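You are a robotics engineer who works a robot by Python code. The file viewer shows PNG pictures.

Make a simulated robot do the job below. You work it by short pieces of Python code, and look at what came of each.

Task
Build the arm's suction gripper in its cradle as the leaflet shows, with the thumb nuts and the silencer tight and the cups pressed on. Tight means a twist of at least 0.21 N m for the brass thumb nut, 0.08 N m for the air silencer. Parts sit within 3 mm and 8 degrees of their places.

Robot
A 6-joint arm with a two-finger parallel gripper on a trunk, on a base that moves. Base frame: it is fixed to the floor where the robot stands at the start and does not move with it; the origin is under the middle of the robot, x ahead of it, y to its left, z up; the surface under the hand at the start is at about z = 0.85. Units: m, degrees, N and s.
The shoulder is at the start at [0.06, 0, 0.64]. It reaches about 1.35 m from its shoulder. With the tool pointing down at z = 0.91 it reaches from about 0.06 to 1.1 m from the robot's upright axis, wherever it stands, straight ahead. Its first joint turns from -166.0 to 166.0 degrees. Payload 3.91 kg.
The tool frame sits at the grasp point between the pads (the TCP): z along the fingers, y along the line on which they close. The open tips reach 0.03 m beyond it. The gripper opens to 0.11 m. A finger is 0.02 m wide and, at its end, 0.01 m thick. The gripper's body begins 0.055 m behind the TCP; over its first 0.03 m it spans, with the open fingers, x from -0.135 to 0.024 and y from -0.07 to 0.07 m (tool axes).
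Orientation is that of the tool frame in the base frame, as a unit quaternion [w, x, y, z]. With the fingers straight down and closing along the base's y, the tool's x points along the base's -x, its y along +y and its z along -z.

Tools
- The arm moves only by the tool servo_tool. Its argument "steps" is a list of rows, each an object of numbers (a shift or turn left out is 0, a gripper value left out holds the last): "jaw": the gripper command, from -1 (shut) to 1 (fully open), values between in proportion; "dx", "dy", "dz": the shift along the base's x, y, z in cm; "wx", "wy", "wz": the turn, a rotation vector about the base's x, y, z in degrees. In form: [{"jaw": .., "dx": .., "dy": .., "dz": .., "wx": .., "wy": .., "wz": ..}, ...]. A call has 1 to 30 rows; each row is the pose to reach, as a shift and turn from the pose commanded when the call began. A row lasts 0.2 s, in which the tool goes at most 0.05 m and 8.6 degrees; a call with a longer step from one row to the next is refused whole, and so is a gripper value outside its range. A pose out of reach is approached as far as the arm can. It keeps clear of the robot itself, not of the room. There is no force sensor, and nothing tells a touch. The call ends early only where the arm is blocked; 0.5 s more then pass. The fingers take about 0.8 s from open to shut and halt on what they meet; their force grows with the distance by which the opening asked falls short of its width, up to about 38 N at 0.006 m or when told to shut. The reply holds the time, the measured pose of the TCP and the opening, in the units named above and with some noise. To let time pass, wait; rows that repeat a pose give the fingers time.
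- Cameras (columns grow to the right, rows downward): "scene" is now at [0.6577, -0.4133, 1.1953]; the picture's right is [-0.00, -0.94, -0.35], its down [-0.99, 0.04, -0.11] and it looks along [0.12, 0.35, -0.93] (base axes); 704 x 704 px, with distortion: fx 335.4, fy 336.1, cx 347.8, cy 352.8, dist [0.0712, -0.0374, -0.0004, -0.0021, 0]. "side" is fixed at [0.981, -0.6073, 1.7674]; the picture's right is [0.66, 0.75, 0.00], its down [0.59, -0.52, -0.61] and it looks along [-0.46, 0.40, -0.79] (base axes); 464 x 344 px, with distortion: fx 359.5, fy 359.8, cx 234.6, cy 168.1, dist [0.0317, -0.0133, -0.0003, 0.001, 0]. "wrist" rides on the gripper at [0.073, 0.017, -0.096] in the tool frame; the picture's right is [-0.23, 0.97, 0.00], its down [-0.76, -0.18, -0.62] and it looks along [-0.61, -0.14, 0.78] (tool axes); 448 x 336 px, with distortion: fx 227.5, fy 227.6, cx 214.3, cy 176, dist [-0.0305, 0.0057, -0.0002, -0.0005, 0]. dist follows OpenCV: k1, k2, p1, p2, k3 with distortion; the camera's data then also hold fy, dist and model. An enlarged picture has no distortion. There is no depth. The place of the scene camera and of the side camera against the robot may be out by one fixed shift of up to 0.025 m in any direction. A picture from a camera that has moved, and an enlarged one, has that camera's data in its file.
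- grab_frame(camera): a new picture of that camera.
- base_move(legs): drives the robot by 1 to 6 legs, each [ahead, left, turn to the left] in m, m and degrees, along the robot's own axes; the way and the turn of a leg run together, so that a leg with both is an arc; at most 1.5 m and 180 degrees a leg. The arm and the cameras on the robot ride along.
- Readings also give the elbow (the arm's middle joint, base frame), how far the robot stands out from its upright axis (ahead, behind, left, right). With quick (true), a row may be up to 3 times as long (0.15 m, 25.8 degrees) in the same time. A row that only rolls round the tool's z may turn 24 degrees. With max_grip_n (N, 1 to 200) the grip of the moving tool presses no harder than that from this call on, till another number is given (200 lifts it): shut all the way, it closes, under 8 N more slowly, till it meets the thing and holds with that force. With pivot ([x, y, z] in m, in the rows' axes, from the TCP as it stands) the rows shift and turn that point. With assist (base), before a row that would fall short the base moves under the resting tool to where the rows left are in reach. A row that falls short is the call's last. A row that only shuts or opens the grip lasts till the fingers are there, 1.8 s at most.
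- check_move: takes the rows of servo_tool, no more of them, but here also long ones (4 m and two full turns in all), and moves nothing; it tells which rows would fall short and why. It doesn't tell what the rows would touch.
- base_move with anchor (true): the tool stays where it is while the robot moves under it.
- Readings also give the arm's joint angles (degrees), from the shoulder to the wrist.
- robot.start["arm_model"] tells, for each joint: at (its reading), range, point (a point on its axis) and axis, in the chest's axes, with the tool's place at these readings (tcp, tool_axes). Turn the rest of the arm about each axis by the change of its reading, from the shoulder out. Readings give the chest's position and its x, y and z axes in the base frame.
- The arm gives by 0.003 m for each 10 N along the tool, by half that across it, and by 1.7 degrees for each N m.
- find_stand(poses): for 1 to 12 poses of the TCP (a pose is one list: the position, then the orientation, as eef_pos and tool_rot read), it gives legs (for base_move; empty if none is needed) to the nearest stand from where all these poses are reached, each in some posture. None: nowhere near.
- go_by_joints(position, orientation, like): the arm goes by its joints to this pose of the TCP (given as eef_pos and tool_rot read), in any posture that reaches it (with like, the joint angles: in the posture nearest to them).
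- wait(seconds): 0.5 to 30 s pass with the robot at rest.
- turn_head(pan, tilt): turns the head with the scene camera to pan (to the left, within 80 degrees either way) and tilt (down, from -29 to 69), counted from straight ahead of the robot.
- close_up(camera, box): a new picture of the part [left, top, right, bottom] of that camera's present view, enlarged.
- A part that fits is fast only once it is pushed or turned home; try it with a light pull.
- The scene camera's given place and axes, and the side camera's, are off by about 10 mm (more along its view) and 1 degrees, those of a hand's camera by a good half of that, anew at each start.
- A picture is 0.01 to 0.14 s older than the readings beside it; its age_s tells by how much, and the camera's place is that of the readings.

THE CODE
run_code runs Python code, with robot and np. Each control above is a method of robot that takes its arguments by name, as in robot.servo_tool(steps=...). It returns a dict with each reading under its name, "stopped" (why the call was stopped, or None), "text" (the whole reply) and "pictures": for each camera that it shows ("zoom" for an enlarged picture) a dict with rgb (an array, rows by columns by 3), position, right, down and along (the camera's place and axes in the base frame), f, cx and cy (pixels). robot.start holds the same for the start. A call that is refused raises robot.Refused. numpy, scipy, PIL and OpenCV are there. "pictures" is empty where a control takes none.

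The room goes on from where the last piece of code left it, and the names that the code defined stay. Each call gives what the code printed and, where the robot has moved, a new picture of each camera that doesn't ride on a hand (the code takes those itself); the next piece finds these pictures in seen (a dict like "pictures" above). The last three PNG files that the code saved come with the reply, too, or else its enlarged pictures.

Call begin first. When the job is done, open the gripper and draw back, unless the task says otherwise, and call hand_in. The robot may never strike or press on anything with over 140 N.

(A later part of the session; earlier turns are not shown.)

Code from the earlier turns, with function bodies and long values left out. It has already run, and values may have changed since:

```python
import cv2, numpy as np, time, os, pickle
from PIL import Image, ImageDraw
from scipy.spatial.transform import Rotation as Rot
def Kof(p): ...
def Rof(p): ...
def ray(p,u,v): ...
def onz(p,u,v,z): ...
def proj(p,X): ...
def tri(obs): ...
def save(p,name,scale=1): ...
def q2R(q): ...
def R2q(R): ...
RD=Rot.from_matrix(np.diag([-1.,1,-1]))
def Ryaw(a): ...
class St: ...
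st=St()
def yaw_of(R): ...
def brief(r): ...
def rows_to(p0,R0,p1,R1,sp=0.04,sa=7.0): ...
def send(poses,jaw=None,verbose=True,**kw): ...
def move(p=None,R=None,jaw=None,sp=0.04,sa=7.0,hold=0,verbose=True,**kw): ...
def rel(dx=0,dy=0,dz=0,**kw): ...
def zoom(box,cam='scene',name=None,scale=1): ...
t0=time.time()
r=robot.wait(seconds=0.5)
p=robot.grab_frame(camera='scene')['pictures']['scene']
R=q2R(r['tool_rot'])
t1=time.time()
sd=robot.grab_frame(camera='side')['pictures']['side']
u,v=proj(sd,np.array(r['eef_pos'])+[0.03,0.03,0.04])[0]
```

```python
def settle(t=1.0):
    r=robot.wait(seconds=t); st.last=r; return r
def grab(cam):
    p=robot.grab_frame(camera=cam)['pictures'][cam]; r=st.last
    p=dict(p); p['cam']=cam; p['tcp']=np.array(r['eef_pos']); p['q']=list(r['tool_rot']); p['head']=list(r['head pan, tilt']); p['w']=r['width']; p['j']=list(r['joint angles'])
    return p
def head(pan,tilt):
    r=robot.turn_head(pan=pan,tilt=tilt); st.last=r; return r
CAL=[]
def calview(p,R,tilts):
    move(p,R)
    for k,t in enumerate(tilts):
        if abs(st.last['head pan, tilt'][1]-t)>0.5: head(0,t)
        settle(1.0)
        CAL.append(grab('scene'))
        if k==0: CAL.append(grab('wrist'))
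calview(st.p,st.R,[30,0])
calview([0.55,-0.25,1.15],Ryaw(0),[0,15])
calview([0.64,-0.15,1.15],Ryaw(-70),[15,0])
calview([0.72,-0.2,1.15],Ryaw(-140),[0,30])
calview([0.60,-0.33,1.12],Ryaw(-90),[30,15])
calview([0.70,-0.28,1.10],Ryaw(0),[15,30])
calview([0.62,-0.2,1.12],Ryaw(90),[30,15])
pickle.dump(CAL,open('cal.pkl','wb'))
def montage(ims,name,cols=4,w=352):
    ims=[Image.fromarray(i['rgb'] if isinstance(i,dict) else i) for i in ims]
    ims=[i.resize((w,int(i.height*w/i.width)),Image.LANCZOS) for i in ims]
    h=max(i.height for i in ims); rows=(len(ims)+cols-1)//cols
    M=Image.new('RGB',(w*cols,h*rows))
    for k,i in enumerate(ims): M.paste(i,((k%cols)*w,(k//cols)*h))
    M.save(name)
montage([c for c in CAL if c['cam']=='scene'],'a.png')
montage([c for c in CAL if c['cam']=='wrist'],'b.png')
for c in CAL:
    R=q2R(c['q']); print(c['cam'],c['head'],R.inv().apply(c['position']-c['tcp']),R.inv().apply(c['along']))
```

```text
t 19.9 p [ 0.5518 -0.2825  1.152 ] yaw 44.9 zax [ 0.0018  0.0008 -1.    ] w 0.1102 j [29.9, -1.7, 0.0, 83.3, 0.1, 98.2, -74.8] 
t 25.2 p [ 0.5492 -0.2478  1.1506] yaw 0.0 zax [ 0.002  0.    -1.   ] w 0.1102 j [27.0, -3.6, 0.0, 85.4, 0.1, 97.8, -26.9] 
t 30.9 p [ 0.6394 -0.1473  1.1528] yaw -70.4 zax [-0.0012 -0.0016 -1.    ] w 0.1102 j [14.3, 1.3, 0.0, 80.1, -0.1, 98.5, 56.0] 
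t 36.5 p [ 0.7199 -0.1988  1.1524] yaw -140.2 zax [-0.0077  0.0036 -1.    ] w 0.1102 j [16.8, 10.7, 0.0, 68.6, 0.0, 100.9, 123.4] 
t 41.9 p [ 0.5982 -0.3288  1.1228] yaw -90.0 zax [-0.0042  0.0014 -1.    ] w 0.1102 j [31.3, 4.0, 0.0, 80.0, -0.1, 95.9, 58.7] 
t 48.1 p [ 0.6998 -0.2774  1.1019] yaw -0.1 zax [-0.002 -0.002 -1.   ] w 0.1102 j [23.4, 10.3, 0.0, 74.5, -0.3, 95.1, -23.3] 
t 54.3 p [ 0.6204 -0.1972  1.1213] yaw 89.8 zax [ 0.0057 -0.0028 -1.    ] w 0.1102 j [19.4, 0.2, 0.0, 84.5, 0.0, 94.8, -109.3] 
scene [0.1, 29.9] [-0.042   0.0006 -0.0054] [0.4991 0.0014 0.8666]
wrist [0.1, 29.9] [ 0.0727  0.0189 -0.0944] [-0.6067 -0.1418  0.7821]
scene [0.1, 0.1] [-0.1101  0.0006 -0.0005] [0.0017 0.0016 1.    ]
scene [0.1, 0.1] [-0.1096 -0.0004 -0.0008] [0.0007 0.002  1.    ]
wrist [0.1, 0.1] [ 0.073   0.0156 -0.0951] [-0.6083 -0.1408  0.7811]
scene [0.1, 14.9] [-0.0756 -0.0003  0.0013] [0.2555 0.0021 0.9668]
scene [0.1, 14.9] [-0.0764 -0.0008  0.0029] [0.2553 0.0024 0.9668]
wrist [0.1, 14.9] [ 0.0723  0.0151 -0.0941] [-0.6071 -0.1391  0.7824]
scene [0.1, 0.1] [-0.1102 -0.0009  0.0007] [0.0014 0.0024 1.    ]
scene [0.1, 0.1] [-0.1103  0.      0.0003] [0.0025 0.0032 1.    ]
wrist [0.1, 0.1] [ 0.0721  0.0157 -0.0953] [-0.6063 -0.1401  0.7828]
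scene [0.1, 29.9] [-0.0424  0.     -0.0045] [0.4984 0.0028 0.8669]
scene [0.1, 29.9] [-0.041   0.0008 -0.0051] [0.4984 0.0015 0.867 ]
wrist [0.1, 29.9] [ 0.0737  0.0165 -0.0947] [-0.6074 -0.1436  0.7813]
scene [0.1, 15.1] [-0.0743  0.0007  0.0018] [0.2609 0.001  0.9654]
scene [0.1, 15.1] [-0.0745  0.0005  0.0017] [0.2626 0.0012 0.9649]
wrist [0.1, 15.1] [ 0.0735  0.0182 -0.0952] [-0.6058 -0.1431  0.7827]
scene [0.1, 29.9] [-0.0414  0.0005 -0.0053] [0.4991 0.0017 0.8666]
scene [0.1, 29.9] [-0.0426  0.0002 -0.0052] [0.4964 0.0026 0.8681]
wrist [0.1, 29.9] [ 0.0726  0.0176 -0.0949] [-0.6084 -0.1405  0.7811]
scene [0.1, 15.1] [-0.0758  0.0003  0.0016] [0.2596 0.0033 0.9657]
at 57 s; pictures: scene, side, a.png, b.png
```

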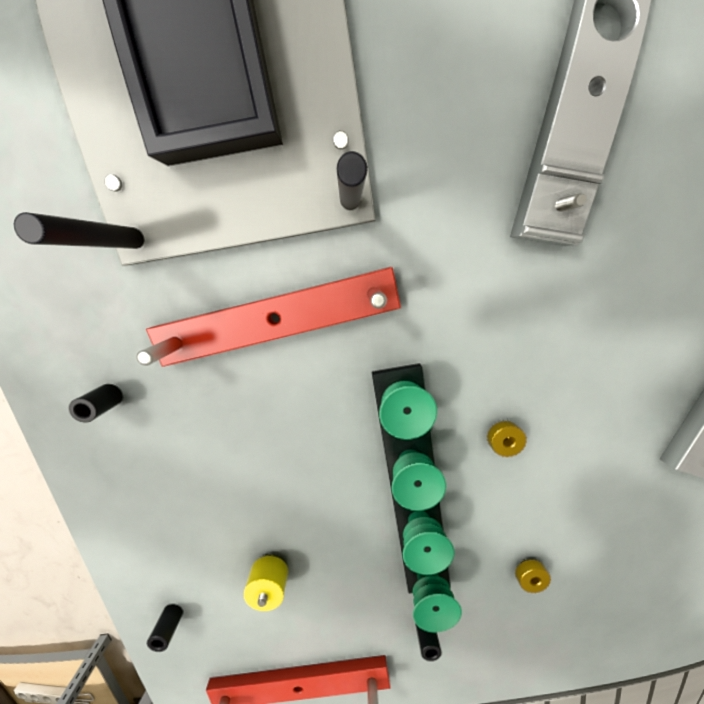

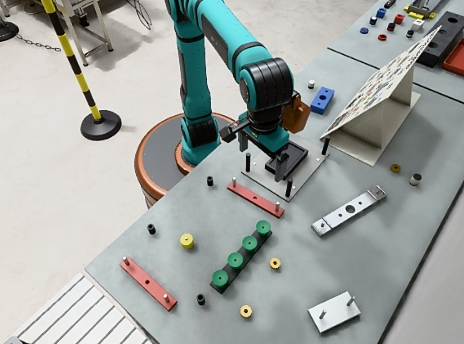

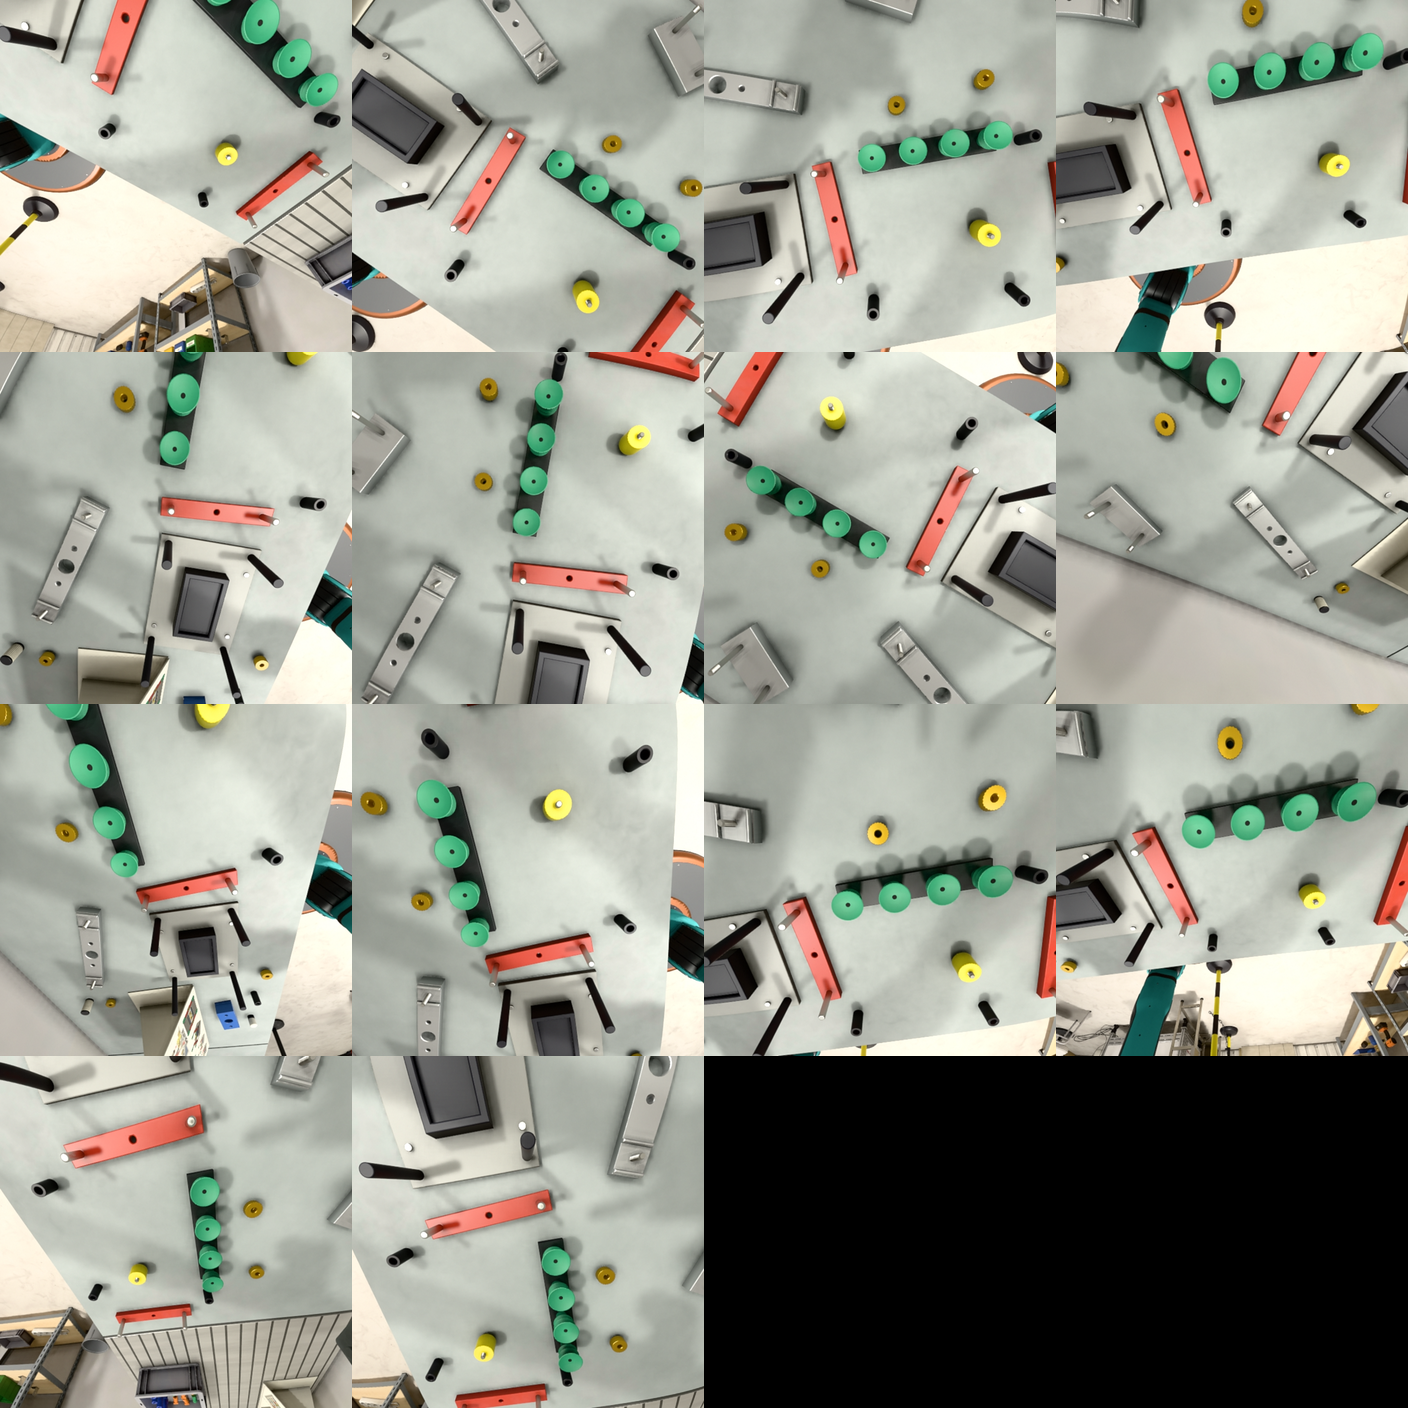

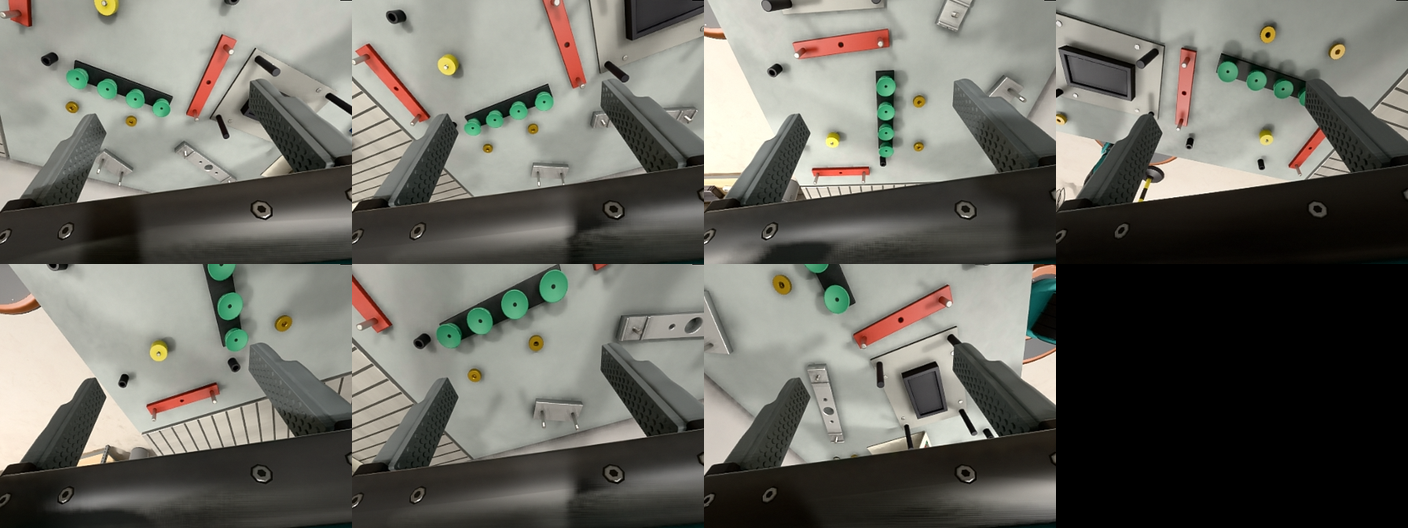

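```python
from scipy import ndimage as ndi
from scipy.optimize import least_squares
def holes(p):
    rgb=p['rgb'].astype(float); R,G,B=rgb[...,0],rgb[...,1],rgb[...,2]
    out=[]
    for kind,m,ch in [('g',(G-R>35)&(G-B>10)&(G>90),G),('r',(R-G>55)&(R-B>55)&(abs(G-B)<35)&(R>120),R)]:
        f=ndi.binary_fill_holes(m); h=f&~m
        L,n=ndi.label(h)
        for i in range(1,n+1):
            mm=L==i; a=mm.sum()
            if a<4 or a>500: continue
            big=ndi.binary_dilation(mm,iterations=2); ring=ndi.binary_dilation(big,iterations=2)&~big
            if (m[ring]).mean()<0.9: continue
            bg=np.median(ch[ring]); lo=ch[mm].min()
            if bg-lo<50: continue
            w=np.clip((bg-ch-0.25*(bg-lo))/(0.4*(bg-lo)),0,1)*big
            yy,xx=np.mgrid[:w.shape[0],:w.shape[1]]
            out.append((kind,(w*xx).sum()/w.sum(),(w*yy).sum()/w.sum(),a))
    return out
H=[holes(c) for c in CAL]
for c,h in zip(CAL,H):
    print(c['cam'],[(k,np.round(onz(c,u,v,0.91 if k=='g' else 0.875)[:2],3).tolist()) for k,u,v,a in h])
```

```text
scene [('g', [0.684, -0.283]), ('g', [0.694, -0.339]), ('g', [0.703, -0.395]), ('r', [0.583, -0.166]), ('r', [0.586, -0.534]), ('r', [0.515, -0.545])]
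wrist [('g', [0.683, -0.405]), ('g', [0.673, -0.348]), ('g', [0.664, -0.291]), ('g', [0.654, -0.235]), ('r', [0.564, -0.173])]
scene [('g', [0.676, -0.227]), ('g', [0.686, -0.285]), ('g', [0.696, -0.343]), ('g', [0.706, -0.401]), ('r', [0.58, -0.165]), ('r', [0.509, -0.184]), ('r', [0.66, -0.535]), ('r', [0.584, -0.545])]
scene [('g', [0.716, -0.414]), ('g', [0.706, -0.355]), ('g', [0.696, -0.297]), ('g', [0.686, -0.239]), ('r', [0.59, -0.177]), ('r', [0.518, -0.195])]
wrist [('g', [0.654, -0.224]), ('g', [0.664, -0.28]), ('g', [0.673, -0.337]), ('g', [0.683, -0.394]), ('r', [0.565, -0.163]), ('r', [0.567, -0.534]), ('r', [0.641, -0.524])]
scene [('g', [0.716, -0.411]), ('g', [0.706, -0.354]), ('g', [0.696, -0.296]), ('g', [0.686, -0.239]), ('r', [0.592, -0.178]), ('r', [0.522, -0.197])]
scene [('g', [0.688, -0.318]), ('g', [0.678, -0.26]), ('r', [0.657, -0.18]), ('r', [0.584, -0.201]), ('r', [0.512, -0.219])]
wrist [('g', [0.671, -0.208]), ('g', [0.681, -0.264]), ('g', [0.69, -0.32]), ('g', [0.7, -0.376]), ('r', [0.578, -0.15]), ('r', [0.508, -0.168])]
scene [('g', [0.709, -0.435]), ('g', [0.699, -0.376]), ('g', [0.688, -0.318]), ('g', [0.678, -0.259]), ('r', [0.51, -0.595]), ('r', [0.582, -0.198]), ('r', [0.509, -0.216])]
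scene [('g', [0.686, -0.435]), ('g', [0.676, -0.377]), ('g', [0.666, -0.318]), ('g', [0.656, -0.26]), ('r', [0.562, -0.583]), ('r', [0.639, -0.571]), ('r', [0.487, -0.215]), ('r', [0.559, -0.198])]
wrist [('g', [0.688, -0.218]), ('g', [0.698, -0.275]), ('g', [0.708, -0.332]), ('r', [0.593, -0.159]), ('r', [0.596, -0.527])]
scene [('g', [0.655, -0.259])]
scene [('g', [0.687, -0.383]), ('g', [0.678, -0.327]), ('g', [0.668, -0.271]), ('r', [0.508, -0.227]), ('r', [0.577, -0.209])]
wrist [('g', [0.694, -0.33]), ('g', [0.703, -0.386]), ('r', [0.584, -0.524])]
scene [('g', [0.699, -0.44]), ('g', [0.689, -0.383]), ('g', [0.68, -0.327]), ('g', [0.67, -0.27]), ('r', [0.506, -0.223]), ('r', [0.577, -0.205])]
scene [('g', [0.721, -0.41]), ('g', [0.711, -0.353]), ('g', [0.701, -0.297]), ('g', [0.692, -0.24]), ('r', [0.667, -0.161]), ('r', [0.594, -0.179]), ('r', [0.525, -0.565]), ('r', [0.521, -0.196])]
wrist [('g', [0.661, -0.222]), ('g', [0.671, -0.279]), ('g', [0.68, -0.336]), ('g', [0.69, -0.392])]
scene [('g', [0.72, -0.407]), ('g', [0.711, -0.352]), ('g', [0.701, -0.297]), ('g', [0.692, -0.241]), ('r', [0.67, -0.163]), ('r', [0.6, -0.547]), ('r', [0.597, -0.181]), ('r', [0.529, -0.561]), ('r', [0.527, -0.198])]
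scene [('g', [0.66, -0.218]), ('g', [0.669, -0.274]), ('g', [0.679, -0.329]), ('g', [0.688, -0.384]), ('r', [0.568, -0.161]), ('r', [0.571, -0.525]), ('r', [0.5, -0.54])]
wrist [('g', [0.666, -0.239]), ('r', [0.503, -0.195]), ('r', [0.574, -0.178])]
scene [('g', [0.66, -0.219]), ('g', [0.67, -0.275]), ('g', [0.68, -0.331]), ('g', [0.689, -0.387]), ('r', [0.566, -0.162]), ('r', [0.496, -0.18]), ('r', [0.57, -0.533])]
at 57 s; pictures: none, as the robot has not moved
```

```python
P0=np.array([[0.676,-0.24,0.91],[0.686,-0.297,0.91],[0.696,-0.354,0.91],[0.706,-0.411,0.91],[0.58,-0.18,0.875],[0.58,-0.55,0.875]])
OBS=[]
for i,(c,h) in enumerate(zip(CAL,H)):
    pts=[(k,u,v,onz(c,u,v,0.91 if k=='g' else 0.875)) for k,u,v,a in h]
    gs=[x for x in pts if x[0]=='g']
    # identify the cups by nearest after a common shift guess
    best=None
    R=q2R(c['q'])
    for k,u,v,X in pts:
        off=R.apply([0.016,0.0,0]) if c['cam']=='scene' else np.zeros(3)
        OBS.append([i,k,u,v,X])
def assign(corr):
    O=[]
    for i,k,u,v,X in OBS:
        c=corr(CAL[i]); 
        cand=range(4) if k=='g' else [4,5]
        d=[np.linalg.norm(onz(c,u,v,PTS[j][2])-PTS[j]) for j in cand]
        j=int(np.argmin(d))
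        if d[j]<TH: O.append((i,list(cand)[j],u,v))
    return O
def mk(x):
    def corr(p):
        o={'scene':x[0:6],'wrist':x[6:12]}[p['cam']]
        R=Rof(p); U,_,Vt=np.linalg.svd(R); R=U@Vt
        q=dict(p); q['position']=np.array(p['position'])+R@o[3:6]+(x[12:15] if p['cam']=='scene' else 0)
        R2=R@Rot.from_rotvec(o[0:3]).as_matrix(); q['right'],q['down'],q['along']=R2.T
        return q
    return corr
PTS=P0.copy(); TH=0.028; x=np.zeros(15)
for it in range(3):
    O=assign(mk(x))
    def res(y):
        corr=mk(y[:15]); P=y[15:].reshape(-1,3); cc=[corr(c) for c in CAL]
        return np.concatenate([proj(cc[i],P[j])[0]-[u,v] for i,j,u,v in O]+[y[12:15]*20])
    s=least_squares(res,np.r_[x,PTS.ravel()],loss='soft_l1',f_scale=0.5,x_scale=0.01)
    x=s.x[:15];PTS=s.x[15:].reshape(-1,3);TH=0.02
    print(len(O),np.sqrt(np.mean(s.fun**2)))
print(np.degrees(x[0:3]),x[3:6],np.degrees(x[6:9]),x[9:12],x[12:15]);print(PTS)
e=s.fun[:-3].reshape(-1,2)
for i in range(len(CAL)):
    print(i,CAL[i]['cam'],[np.round(e[k],1).tolist() for k,o in enumerate(O) if o[0]==i])
```

```text
76 3.809023266772913
98 0.20830281355639516
98 0.20830281355639516
[-0.4268  0.117  -0.1257] [0.0046 0.0168 0.01  ] [-0.3893  0.4933 -0.107 ] [-0.0039  0.0142 -0.0027] [0.006  0.018  0.0099]
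[[ 0.6733 -0.2256  0.9065]
 [ 0.6836 -0.2847  0.9065]
 [ 0.694  -0.3438  0.9065]
 [ 0.7043 -0.4029  0.9065]
 [ 0.5772 -0.1648  0.8785]
 [ 0.581  -0.5428  0.8784]]
0 scene [[-0.1, -0.1], [-0.1, -0.0], [-0.1, 0.1], [-0.1, -0.2], [0.1, 0.2]]
1 wrist [[-0.5, 0.5], [-0.5, 0.6], [-0.4, 0.3], [-0.4, 0.4], [-0.9, 0.3]]
2 scene [[0.1, 0.1], [-0.0, 0.0], [-0.0, 0.0], [-0.1, 0.0], [0.0, 0.1], [-0.1, -0.0]]
3 scene [[-0.0, 0.0], [-0.0, 0.1], [0.0, 0.0], [-0.0, 0.0], [0.0, 0.1]]
4 wrist [[0.5, -0.4], [0.3, -0.4], [0.5, -0.3], [0.6, -0.4], [0.2, -0.3], [0.0, -0.7]]
5 scene [[-0.0, -0.0], [0.0, -0.0], [-0.0, -0.1], [0.0, -0.0], [0.2, 0.0]]
6 scene [[0.0, -0.0], [-0.0, 0.0], [0.0, 0.2]]
7 wrist [[-0.2, 0.0], [-0.1, 0.1], [-0.2, 0.1], [-0.2, 0.2], [0.0, 0.3]]
8 scene [[-0.0, -0.1], [0.0, -0.1], [-0.0, -0.0], [-0.1, -0.1], [-0.0, 0.1]]
9 scene [[0.0, 0.0], [0.0, 0.1], [-0.0, 0.1], [0.0, 0.0], [-0.1, -0.1], [0.1, 0.1]]
10 wrist [[0.4, 0.0], [0.1, 0.0], [-0.2, -0.0], [0.7, 0.1], [-0.3, -0.1]]
11 scene [[0.0, -0.0]]
12 scene [[0.0, -0.1], [0.1, -0.0], [0.2, 0.1], [0.2, 0.1]]
13 wrist [[0.3, -0.0], [0.4, -0.2], [0.4, -0.2]]
14 scene [[-0.1, -0.2], [0.0, -0.1], [0.1, -0.0], [0.1, -0.0], [-0.1, -0.3]]
15 scene [[-0.0, -0.1], [-0.0, -0.1], [-0.1, -0.1], [-0.1, -0.2], [0.0, -0.2]]
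16 wrist [[-0.6, -0.0], [-0.3, -0.1], [-0.1, -0.2], [-0.1, -0.3]]
17 scene [[-0.3, 0.0], [-0.2, 0.0], [-0.1, 0.0], [-0.1, -0.0], [-0.1, 0.1], [0.1, 0.0]]
18 scene [[-0.0, 0.1], [0.0, 0.1], [0.0, 0.2], [-0.0, 0.1], [-0.1, -0.0], [0.3, 0.2]]
19 wrist [[0.5, 0.2], [0.0, 0.3]]
20 scene [[0.2, 0.1], [0.0, 0.1], [0.1, 0.1], [0.1, 0.1], [0.1, 0.0], [0.2, -0.1]]
at 57 s; pictures: none, as the robot has not moved
```

```python
move([0.62,-0.25,1.12],Ryaw(90),jaw=-1,hold=4)
head(0,35)
FV=[]
for yw in [90,0,-90,-170]:
    move(None,Ryaw(yw)); settle(1.0)
    FV.append(grab('scene')); FV.append(grab('wrist'))
montage(FV[0::2],'a.png',2,600)
montage(FV[1::2],'b.png',2,600)
```

```text
t 58.7 p [ 0.6208 -0.2479  1.1221] yaw 89.7 zax [ 0.0028  0.0056 -1.    ] w 0.0001 j [24.0, 2.2, 0.0, 82.3, 0.4, 95.3, -113.7] 
t 60.1 p [ 0.6209 -0.2479  1.1221] yaw 89.7 zax [ 0.0028  0.0056 -1.    ] w 0.0001 j [24.0, 2.2, 0.0, 82.3, 0.4, 95.3, -113.7] 
t 64.2 p [ 0.6183 -0.2475  1.1225] yaw -0.3 zax [-0.002  0.    -1.   ] w 0.0001 j [23.9, 2.0, 0.0, 82.4, -0.1, 95.5, -23.7] 
t 68.3 p [ 0.6186 -0.2485  1.1224] yaw -90.2 zax [-0.0028  0.0028 -1.    ] w 0.0001 j [24.0, 2.2, 0.0, 82.2, 0.1, 95.7, 66.1] 
t 72.2 p [ 0.6197 -0.2485  1.1218] yaw -170.1 zax [-0.0042  0.0016 -1.    ] w 0.0001 j [24.0, 2.2, 0.0, 82.2, 0.1, 95.6, 146.2]
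at 73 s; pictures: scene, side, a.png, b.png
```

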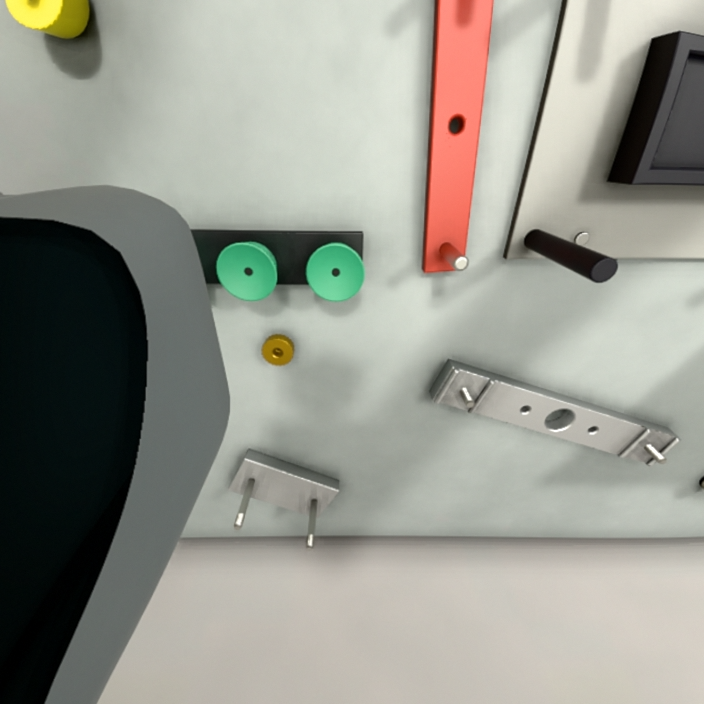

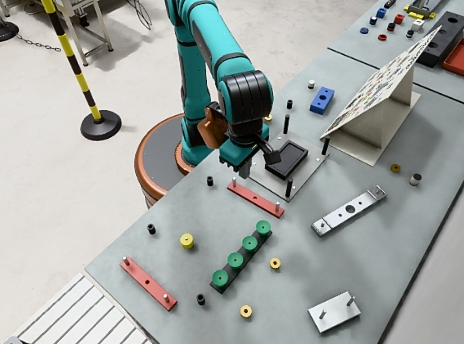

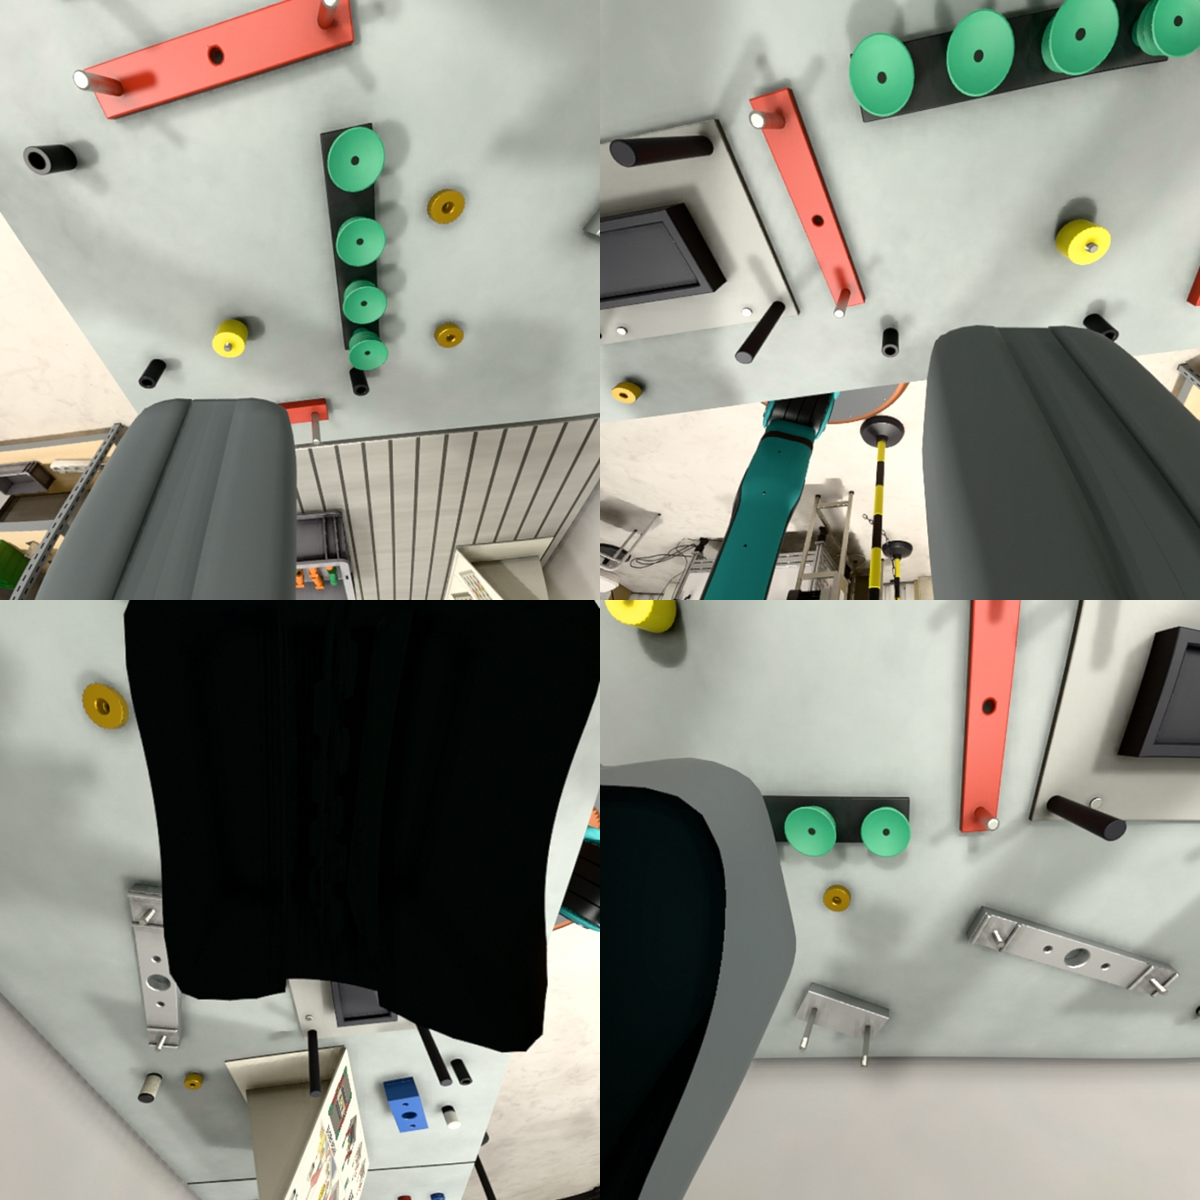

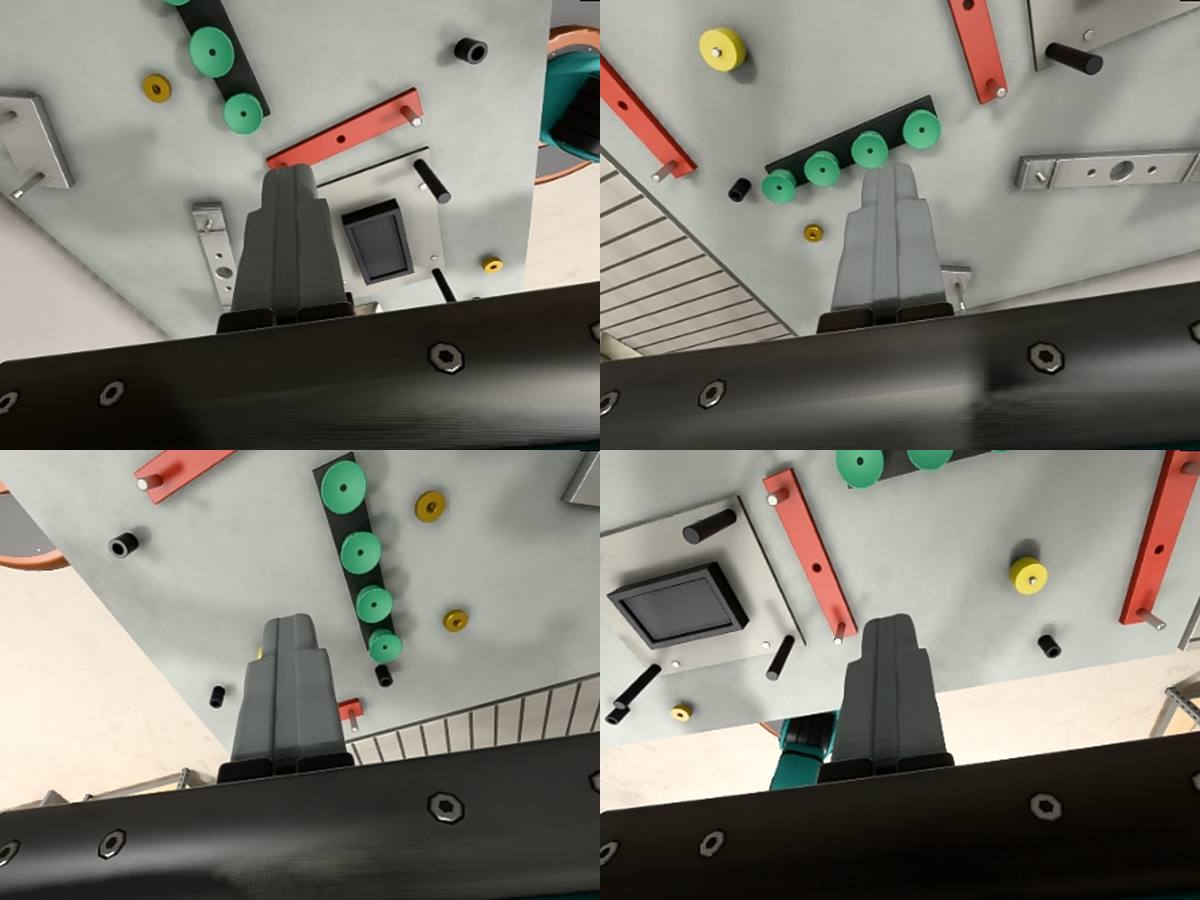

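```python
for a,b in zip(FV[0::2],FV[1::2]):
    Ra=Rof(a);Rb=Rof(b);R=q2R(a['q']).as_matrix()
    print(a['head'],'wrist in scene',Ra.T@(b['position']-a['position']),Rot.from_matrix(Ra.T@Rb).as_euler('xyz',degrees=True),'| tcp in scene',Ra.T@(a['tcp']-a['position']),Rot.from_matrix(Ra.T@R).as_euler('xyz',degrees=True),'| wrist in tool',R.T@(b['position']-a['tcp']),Rot.from_matrix(R.T@Rb).as_euler('xyz',degrees=True))
print()
for i in range(6):
    r=settle(2.0); a=grab('scene'); b=grab('wrist'); print(r['eef_pos'],r['tool_rot'],a['position'],a['along'],b['position'],b['along'])
```

```text
[0.1, 30.0] wrist in scene [-0.0171  0.1431 -0.0208] [ -67.9687    6.5122 -168.4429] | tcp in scene [0.0001 0.0341 0.024 ] [  0.1225 -30.0339  90.0768] | wrist in tool [ 0.072   0.0168 -0.0935] [-38.5674   0.0741 103.177 ]
[0.1, 30.0] wrist in scene [-0.0178  0.1443 -0.0194] [ -67.9966    6.4756 -168.5421] | tcp in scene [-0.0001  0.0343  0.0247] [ -0.0679 -30.0581  90.1704] | wrist in tool [ 0.0732  0.0174 -0.0933] [-38.5931  -0.0546 102.9922]
[0.1, 30.0] wrist in scene [-0.016   0.143  -0.0207] [ -67.9623    6.4259 -168.5189] | tcp in scene [0.0014 0.0339 0.025 ] [ -0.0007 -29.8534  90.1127] | wrist in tool [ 0.0719  0.0172 -0.094 ] [-38.7521  -0.0258 103.038 ]
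[0.1, 30.0] wrist in scene [-0.0166  0.1431 -0.0212] [ -67.9824    6.4859 -168.4647] | tcp in scene [-0.      0.0329  0.0253] [  0.071  -29.9842  89.9428] | wrist in tool [ 0.0722  0.0166 -0.0954] [-38.6539  -0.0422 103.2614]

[0.6194, -0.2487, 1.1215] [-0.001, 0.996, 0.087, -0.001] [ 0.5789 -0.2558  1.127 ] [ 0.4905  0.0872 -0.8671] [ 0.6936 -0.2527  1.2167] [-0.6252  0.0377 -0.7795]
[0.6194, -0.2487, 1.1215] [-0.001, 0.996, 0.087, -0.001] [ 0.5789 -0.2558  1.127 ] [ 0.4905  0.0872 -0.8671] [ 0.6936 -0.2527  1.2167] [-0.6253  0.0377 -0.7795]
[0.6194, -0.2487, 1.1215] [-0.001, 0.996, 0.087, -0.001] [ 0.5789 -0.2558  1.127 ] [ 0.4905  0.0872 -0.8671] [ 0.6936 -0.2526  1.2168] [-0.6253  0.0377 -0.7795]
[0.6194, -0.2487, 1.1215] [-0.001, 0.996, 0.087, -0.001] [ 0.5789 -0.2558  1.127 ] [ 0.4905  0.0872 -0.8671] [ 0.6936 -0.2526  1.2167] [-0.6253  0.0377 -0.7795]
[0.6194, -0.2487, 1.1215] [-0.001, 0.996, 0.087, -0.001] [ 0.5789 -0.2558  1.127 ] [ 0.4905  0.0872 -0.8671] [ 0.6936 -0.2527  1.2167] [-0.6252  0.0377 -0.7795]
[0.6194, -0.2487, 1.1215] [-0.001, 0.996, 0.087, -0.001] [ 0.5789 -0.2558  1.127 ] [ 0.4905  0.0872 -0.8671] [ 0.6936 -0.2527  1.2167] [-0.6253  0.0377 -0.7795]
at 85 s; pictures: scene, side
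```

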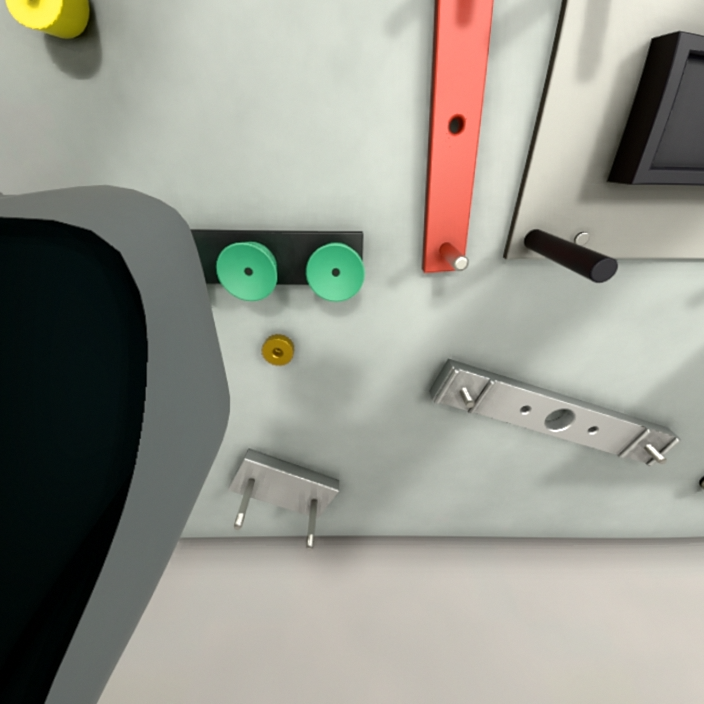

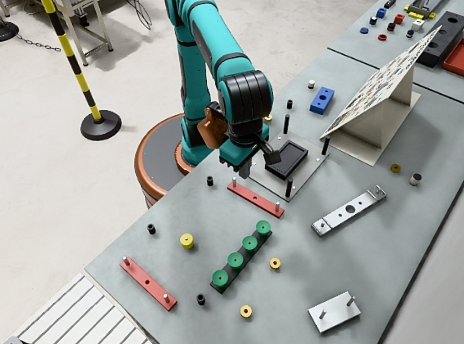

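```python
head(0,25)
def Rt(yaw,ax,ay): return Rot.from_rotvec([ax,ay,0],degrees=True)*Ryaw(yaw)
n0=len(CAL)
move(None,None,jaw=1,hold=3)
calview([0.70,-0.27,1.13],Rt(-170,0,25),[25,0])
calview([0.62,-0.16,1.13],Rt(-90,-25,0),[0,25])
calview([0.64,-0.33,1.13],Rt(-90,25,0),[25])
calview([0.72,-0.28,1.13],Rt(0,0,22),[25,0])
calview([0.55,-0.28,1.13],Rt(0,0,-25),[0,25])
calview([0.62,-0.38,1.13],Rt(0,25,0),[25])
calview([0.62,-0.2,1.13],Rt(0,-25,0),[25])
calview([0.66,-0.28,1.03],Rt(40,0,0),[25,10])
pickle.dump(CAL,open('cal.pkl','wb'))
H=[holes(c) for c in CAL]
print([len(h) for h in H[n0:]])
```

```text
t 88.0 p [ 0.6192 -0.2485  1.1213] yaw -170.0 zax [-0.0063  0.0035 -1.    ] w 0.1099 j [24.0, 2.2, 0.0, 82.2, 0.2, 95.8, 146.1] 
t 89.3 p [ 0.6626 -0.2589  1.1275] yaw -169.8 zax [-0.2313  0.0018 -0.9729] w 0.1099 j [21.9, 10.9, 0.0, 71.5, -5.1, 109.7, 146.9] 
t 95.6 p [ 0.5811 -0.1487  1.1287] yaw -89.9 zax [ 0.0316 -0.2331 -0.9719] w 0.1099 j [11.1, -6.3, 0.0, 91.2, -12.9, 90.6, 77.9] 
t 101.0 p [ 0.6013 -0.3189  1.128 ] yaw -90.0 zax [ 0.0326  0.5936 -0.8041] w 0.1099 j [39.6, 9.7, 0.0, 76.9, 31.5, 113.4, 58.6] 
t 102.6 p [ 0.6084 -0.315   1.1234] yaw -83.4 zax [-0.0213  0.5886 -0.8081] w 0.1099 j [38.3, 10.7, 0.0, 75.8, 29.8, 115.3, 53.6] 
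t 107.7 p [ 0.4363 -0.316   1.1235] yaw -58.6 zax [ 0.5797  0.5849 -0.5673] w 0.1099 j [59.5, -8.9, 0.0, 102.8, 54.0, 99.8, 11.7] 
t 112.5 p [ 0.4915 -0.3886  1.1245] yaw -58.7 zax [ 0.3607  0.7873 -0.5   ] w 0.1099 j [57.0, 5.5, 0.0, 88.9, 53.8, 115.1, 31.8] 
t 116.3 p [ 0.4921 -0.2054  1.1218] yaw -68.1 zax [ 0.3586  0.1252 -0.9251] w 0.1099 j [33.0, -15.8, 0.0, 101.2, 17.8, 80.8, 34.2] 
t 119.2 p [ 0.531  -0.2884  1.0234] yaw -26.0 zax [-0.0511  0.6245 -0.7794] w 0.1099 j [40.9, 3.9, 0.0, 95.4, 27.6, 108.1, -6.0] 
[6, 4, 5, 7, 5, 3, 3, 6, 3, 6, 5, 7, 2, 3, 1, 3, 3, 3, 2, 4, 2]
at 122 s; pictures: scene, side
```

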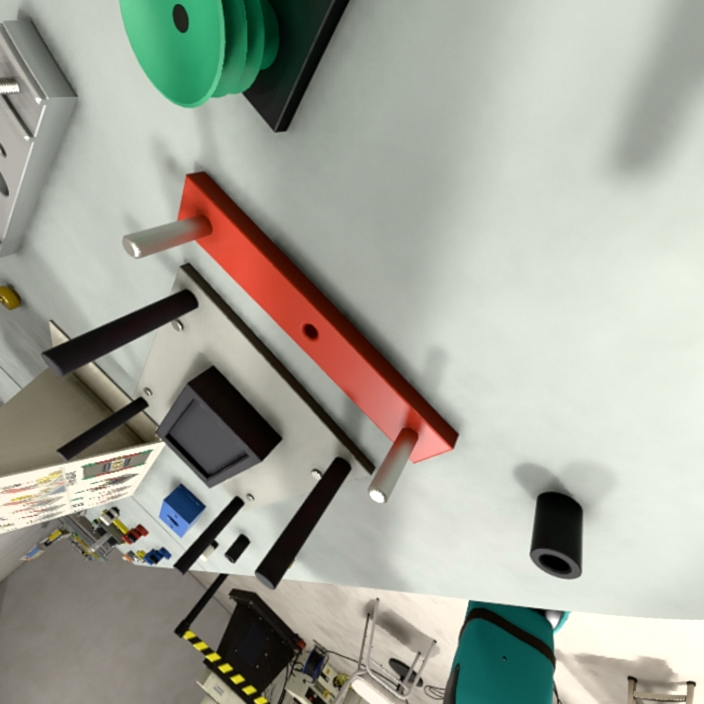

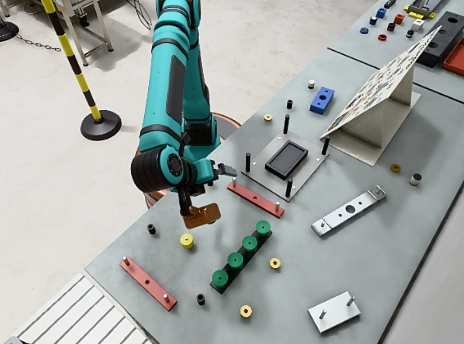

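```python
print(st.last['text'])
class Dev(Exception): pass
def resync(r=None):
    r=r or st.last
    st.p=np.array(r['eef_pos']); st.R=q2R(r['tool_rot'])
def send(poses,jaw=None,verbose=True,check=True,tol=0.012,atol=3.0,**kw):
    r=None; i=0
    while i<len(poses):
        ch=[]
        for P in poses[i:i+30]:
            if np.degrees((P[1]*st.R.inv()).magnitude())>170: break
            ch.append(P)
        rows=[]
        for P in ch:
            d=(P[0]-st.p)*100; w=(P[1]*st.R.inv()).as_rotvec(degrees=True)
            row=dict(dx=float(d[0]),dy=float(d[1]),dz=float(d[2]),wx=float(w[0]),wy=float(w[1]),wz=float(w[2]))
            if len(P)>2 and P[2] is not None: row['jaw']=float(P[2])
            elif jaw is not None: row['jaw']=float(jaw)
            rows.append(row)
        if check:
            c=robot.check_move(steps=rows)
            if 'every row is in reach' not in c['text']:
                raise Dev('not in reach: '+c['text'])
        r=robot.servo_tool(steps=rows,**kw); st.last=r
        if r['pictures']: st.pic=r['pictures']
        st.p=np.array(ch[-1][0]); st.R=ch[-1][1]
        ep=np.linalg.norm(np.array(r['eef_pos'])-st.p); ea=np.degrees((q2R(r['tool_rot'])*st.R.inv()).magnitude())
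        first=r['text'].split('\n')[0]
        if r['stopped'] or ep>tol or ea>atol or not first.startswith('time_s') or 'short' in r['text']:
            print('DEVIATION',ep,ea,r['stopped'],'\n',r['text']); resync(r); raise Dev('deviation')
        i+=len(ch)
    if verbose: brief(r)
    return r
resync()
r=rel(dz=0.12)
print(r['text'])
c=robot.check_move(steps=[{'wy':-40,'wx':30}]); print(c)
```

```text
time_s: 122.3
eef_pos: [0.5313, -0.2885, 1.0232]
tool_rot: [-0.119, 0.266, 0.905, 0.309]
width: 0.1099
joint angles: [40.8, 3.9, 0.0, 95.4, 27.6, 108.1, -5.9]
elbow: [0.1263, -0.0545, 1.2278]
robot x, y, heading: [-0.0019, 0.0019, 0.1]
stands out: [0.657, 0.305, 0.305, 0.489]
chest position: [0.0603, -0.0006, 0.6404]
chest axes: [[1.0, 0.0, -0.0028], [0.0, 1.0, 0.0015], [0.0028, -0.0015, 1.0]]
head pan, tilt: [0.1, 10.1]
Traceback (most recent call last):
  File "code16", line 36, in <module>
    r=rel(dz=0.12)
  File "code5", line 35, in rel
    def rel(dx=0,dy=0,dz=0,**kw): return move(st.p+[dx,dy,dz],**kw)
                                         ~~~~^^^^^^^^^^^^^^^^^^^^^^
  File "code5", line 34, in move
    return send(P,jaw,verbose,**kw)
  File "code16", line 24, in send
    raise Dev('not in reach: '+c['text'])
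Dev: not in reach: would fall short: row 3 (row 3: joint 5 at its end (1 is at the shoulder); short by 0.038 m and 0.0 degrees; no clear posture reaches the last pose from here; it does with the base -0.071 m ahead and -0.071 to the left; it does with the tool turned by [3.0, -11.0, -9.0] degrees about the base axes; with assist the robot looks for a place from which the rows are in reach)
at 122 s; pictures: scene, side
```

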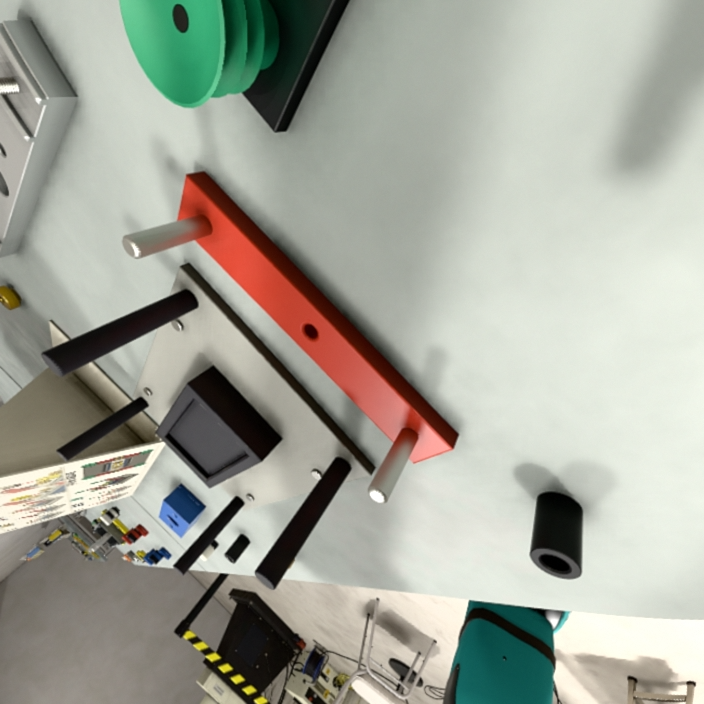

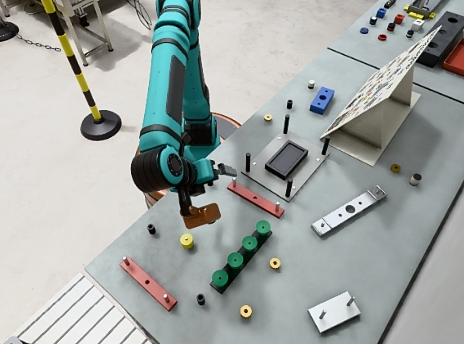

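```python
r=rel(dz=0.03)
r=move([0.55,-0.29,1.13],Ryaw(-20))
r=settle(); brief(r)
# head model: given camera pose in tool frame
def orth(R):
    U,_,Vt=np.linalg.svd(R); return U@Vt
SC=[c for c in CAL+FV if c['cam']=='scene']
R0=np.array([[0,1,0],[-1,0,0],[0,0,1.]])  # columns right,down,along in tool frame (tilt 0)
print(orth(q2R(SC[2]['q']).as_matrix().T@Rof(SC[2])))
def headT(h,tilt):
    Ry=Rot.from_euler('y',tilt+h[6],degrees=True).as_matrix()
    Rc=Rot.from_rotvec([h[7],0,h[8]],degrees=True).as_matrix()@Ry@R0
    return np.array([h[0],h[1],h[2]])+Ry@np.array([h[3],0,h[4]]),Rc
def hres(h):
    o=[]
    for c in SC:
        R=q2R(c['q']).as_matrix(); t,Rc=headT(h,c['head'][1])
        o+=list((R.T@(c['position']-c['tcp'])-t)*1000)+list(Rot.from_matrix(Rc.T@R.T@orth(Rof(c))).as_rotvec(degrees=True)*5)
    return np.array(o+[h[5]])
s=least_squares(hres,[-0.11,0,-0.13,0,0.13,0,0,0,0]); HM=s.x; print(HM); e=s.fun[:-1].reshape(-1,6); print(e.std(0),len(e))
```

```text
t 123.0 p [ 0.5327 -0.2878  1.0539] yaw -26.1 zax [-0.0524  0.6211 -0.782 ] w 0.1099 j [40.8, 3.7, 0.0, 92.4, 28.1, 110.8, -4.3] 
t 124.7 p [ 0.5489 -0.2876  1.1311] yaw -19.8 zax [ 0.0016 -0.0023 -1.    ] w 0.1099 j [30.4, -2.1, 0.0, 86.0, -0.2, 95.8, -10.6] 
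t 125.7 p [ 0.5489 -0.2877  1.1309] yaw -19.8 zax [ 0.0016 -0.0023 -1.    ] w 0.1099 j [30.4, -2.1, 0.0, 86.0, -0.1, 95.8, -10.6] 
[[ 0.0007  1.      0.0007]
 [-1.      0.0007  0.002 ]
 [ 0.002  -0.0007  1.    ]]
[-0.0851  0.0004 -0.1301 -0.0249  0.1301 -0.     -0.0041 -0.1013 -0.0021]
[0.785  0.5397 0.5766 0.3134 0.2987 0.4094] 31
at 126 s; pictures: scene, side
```

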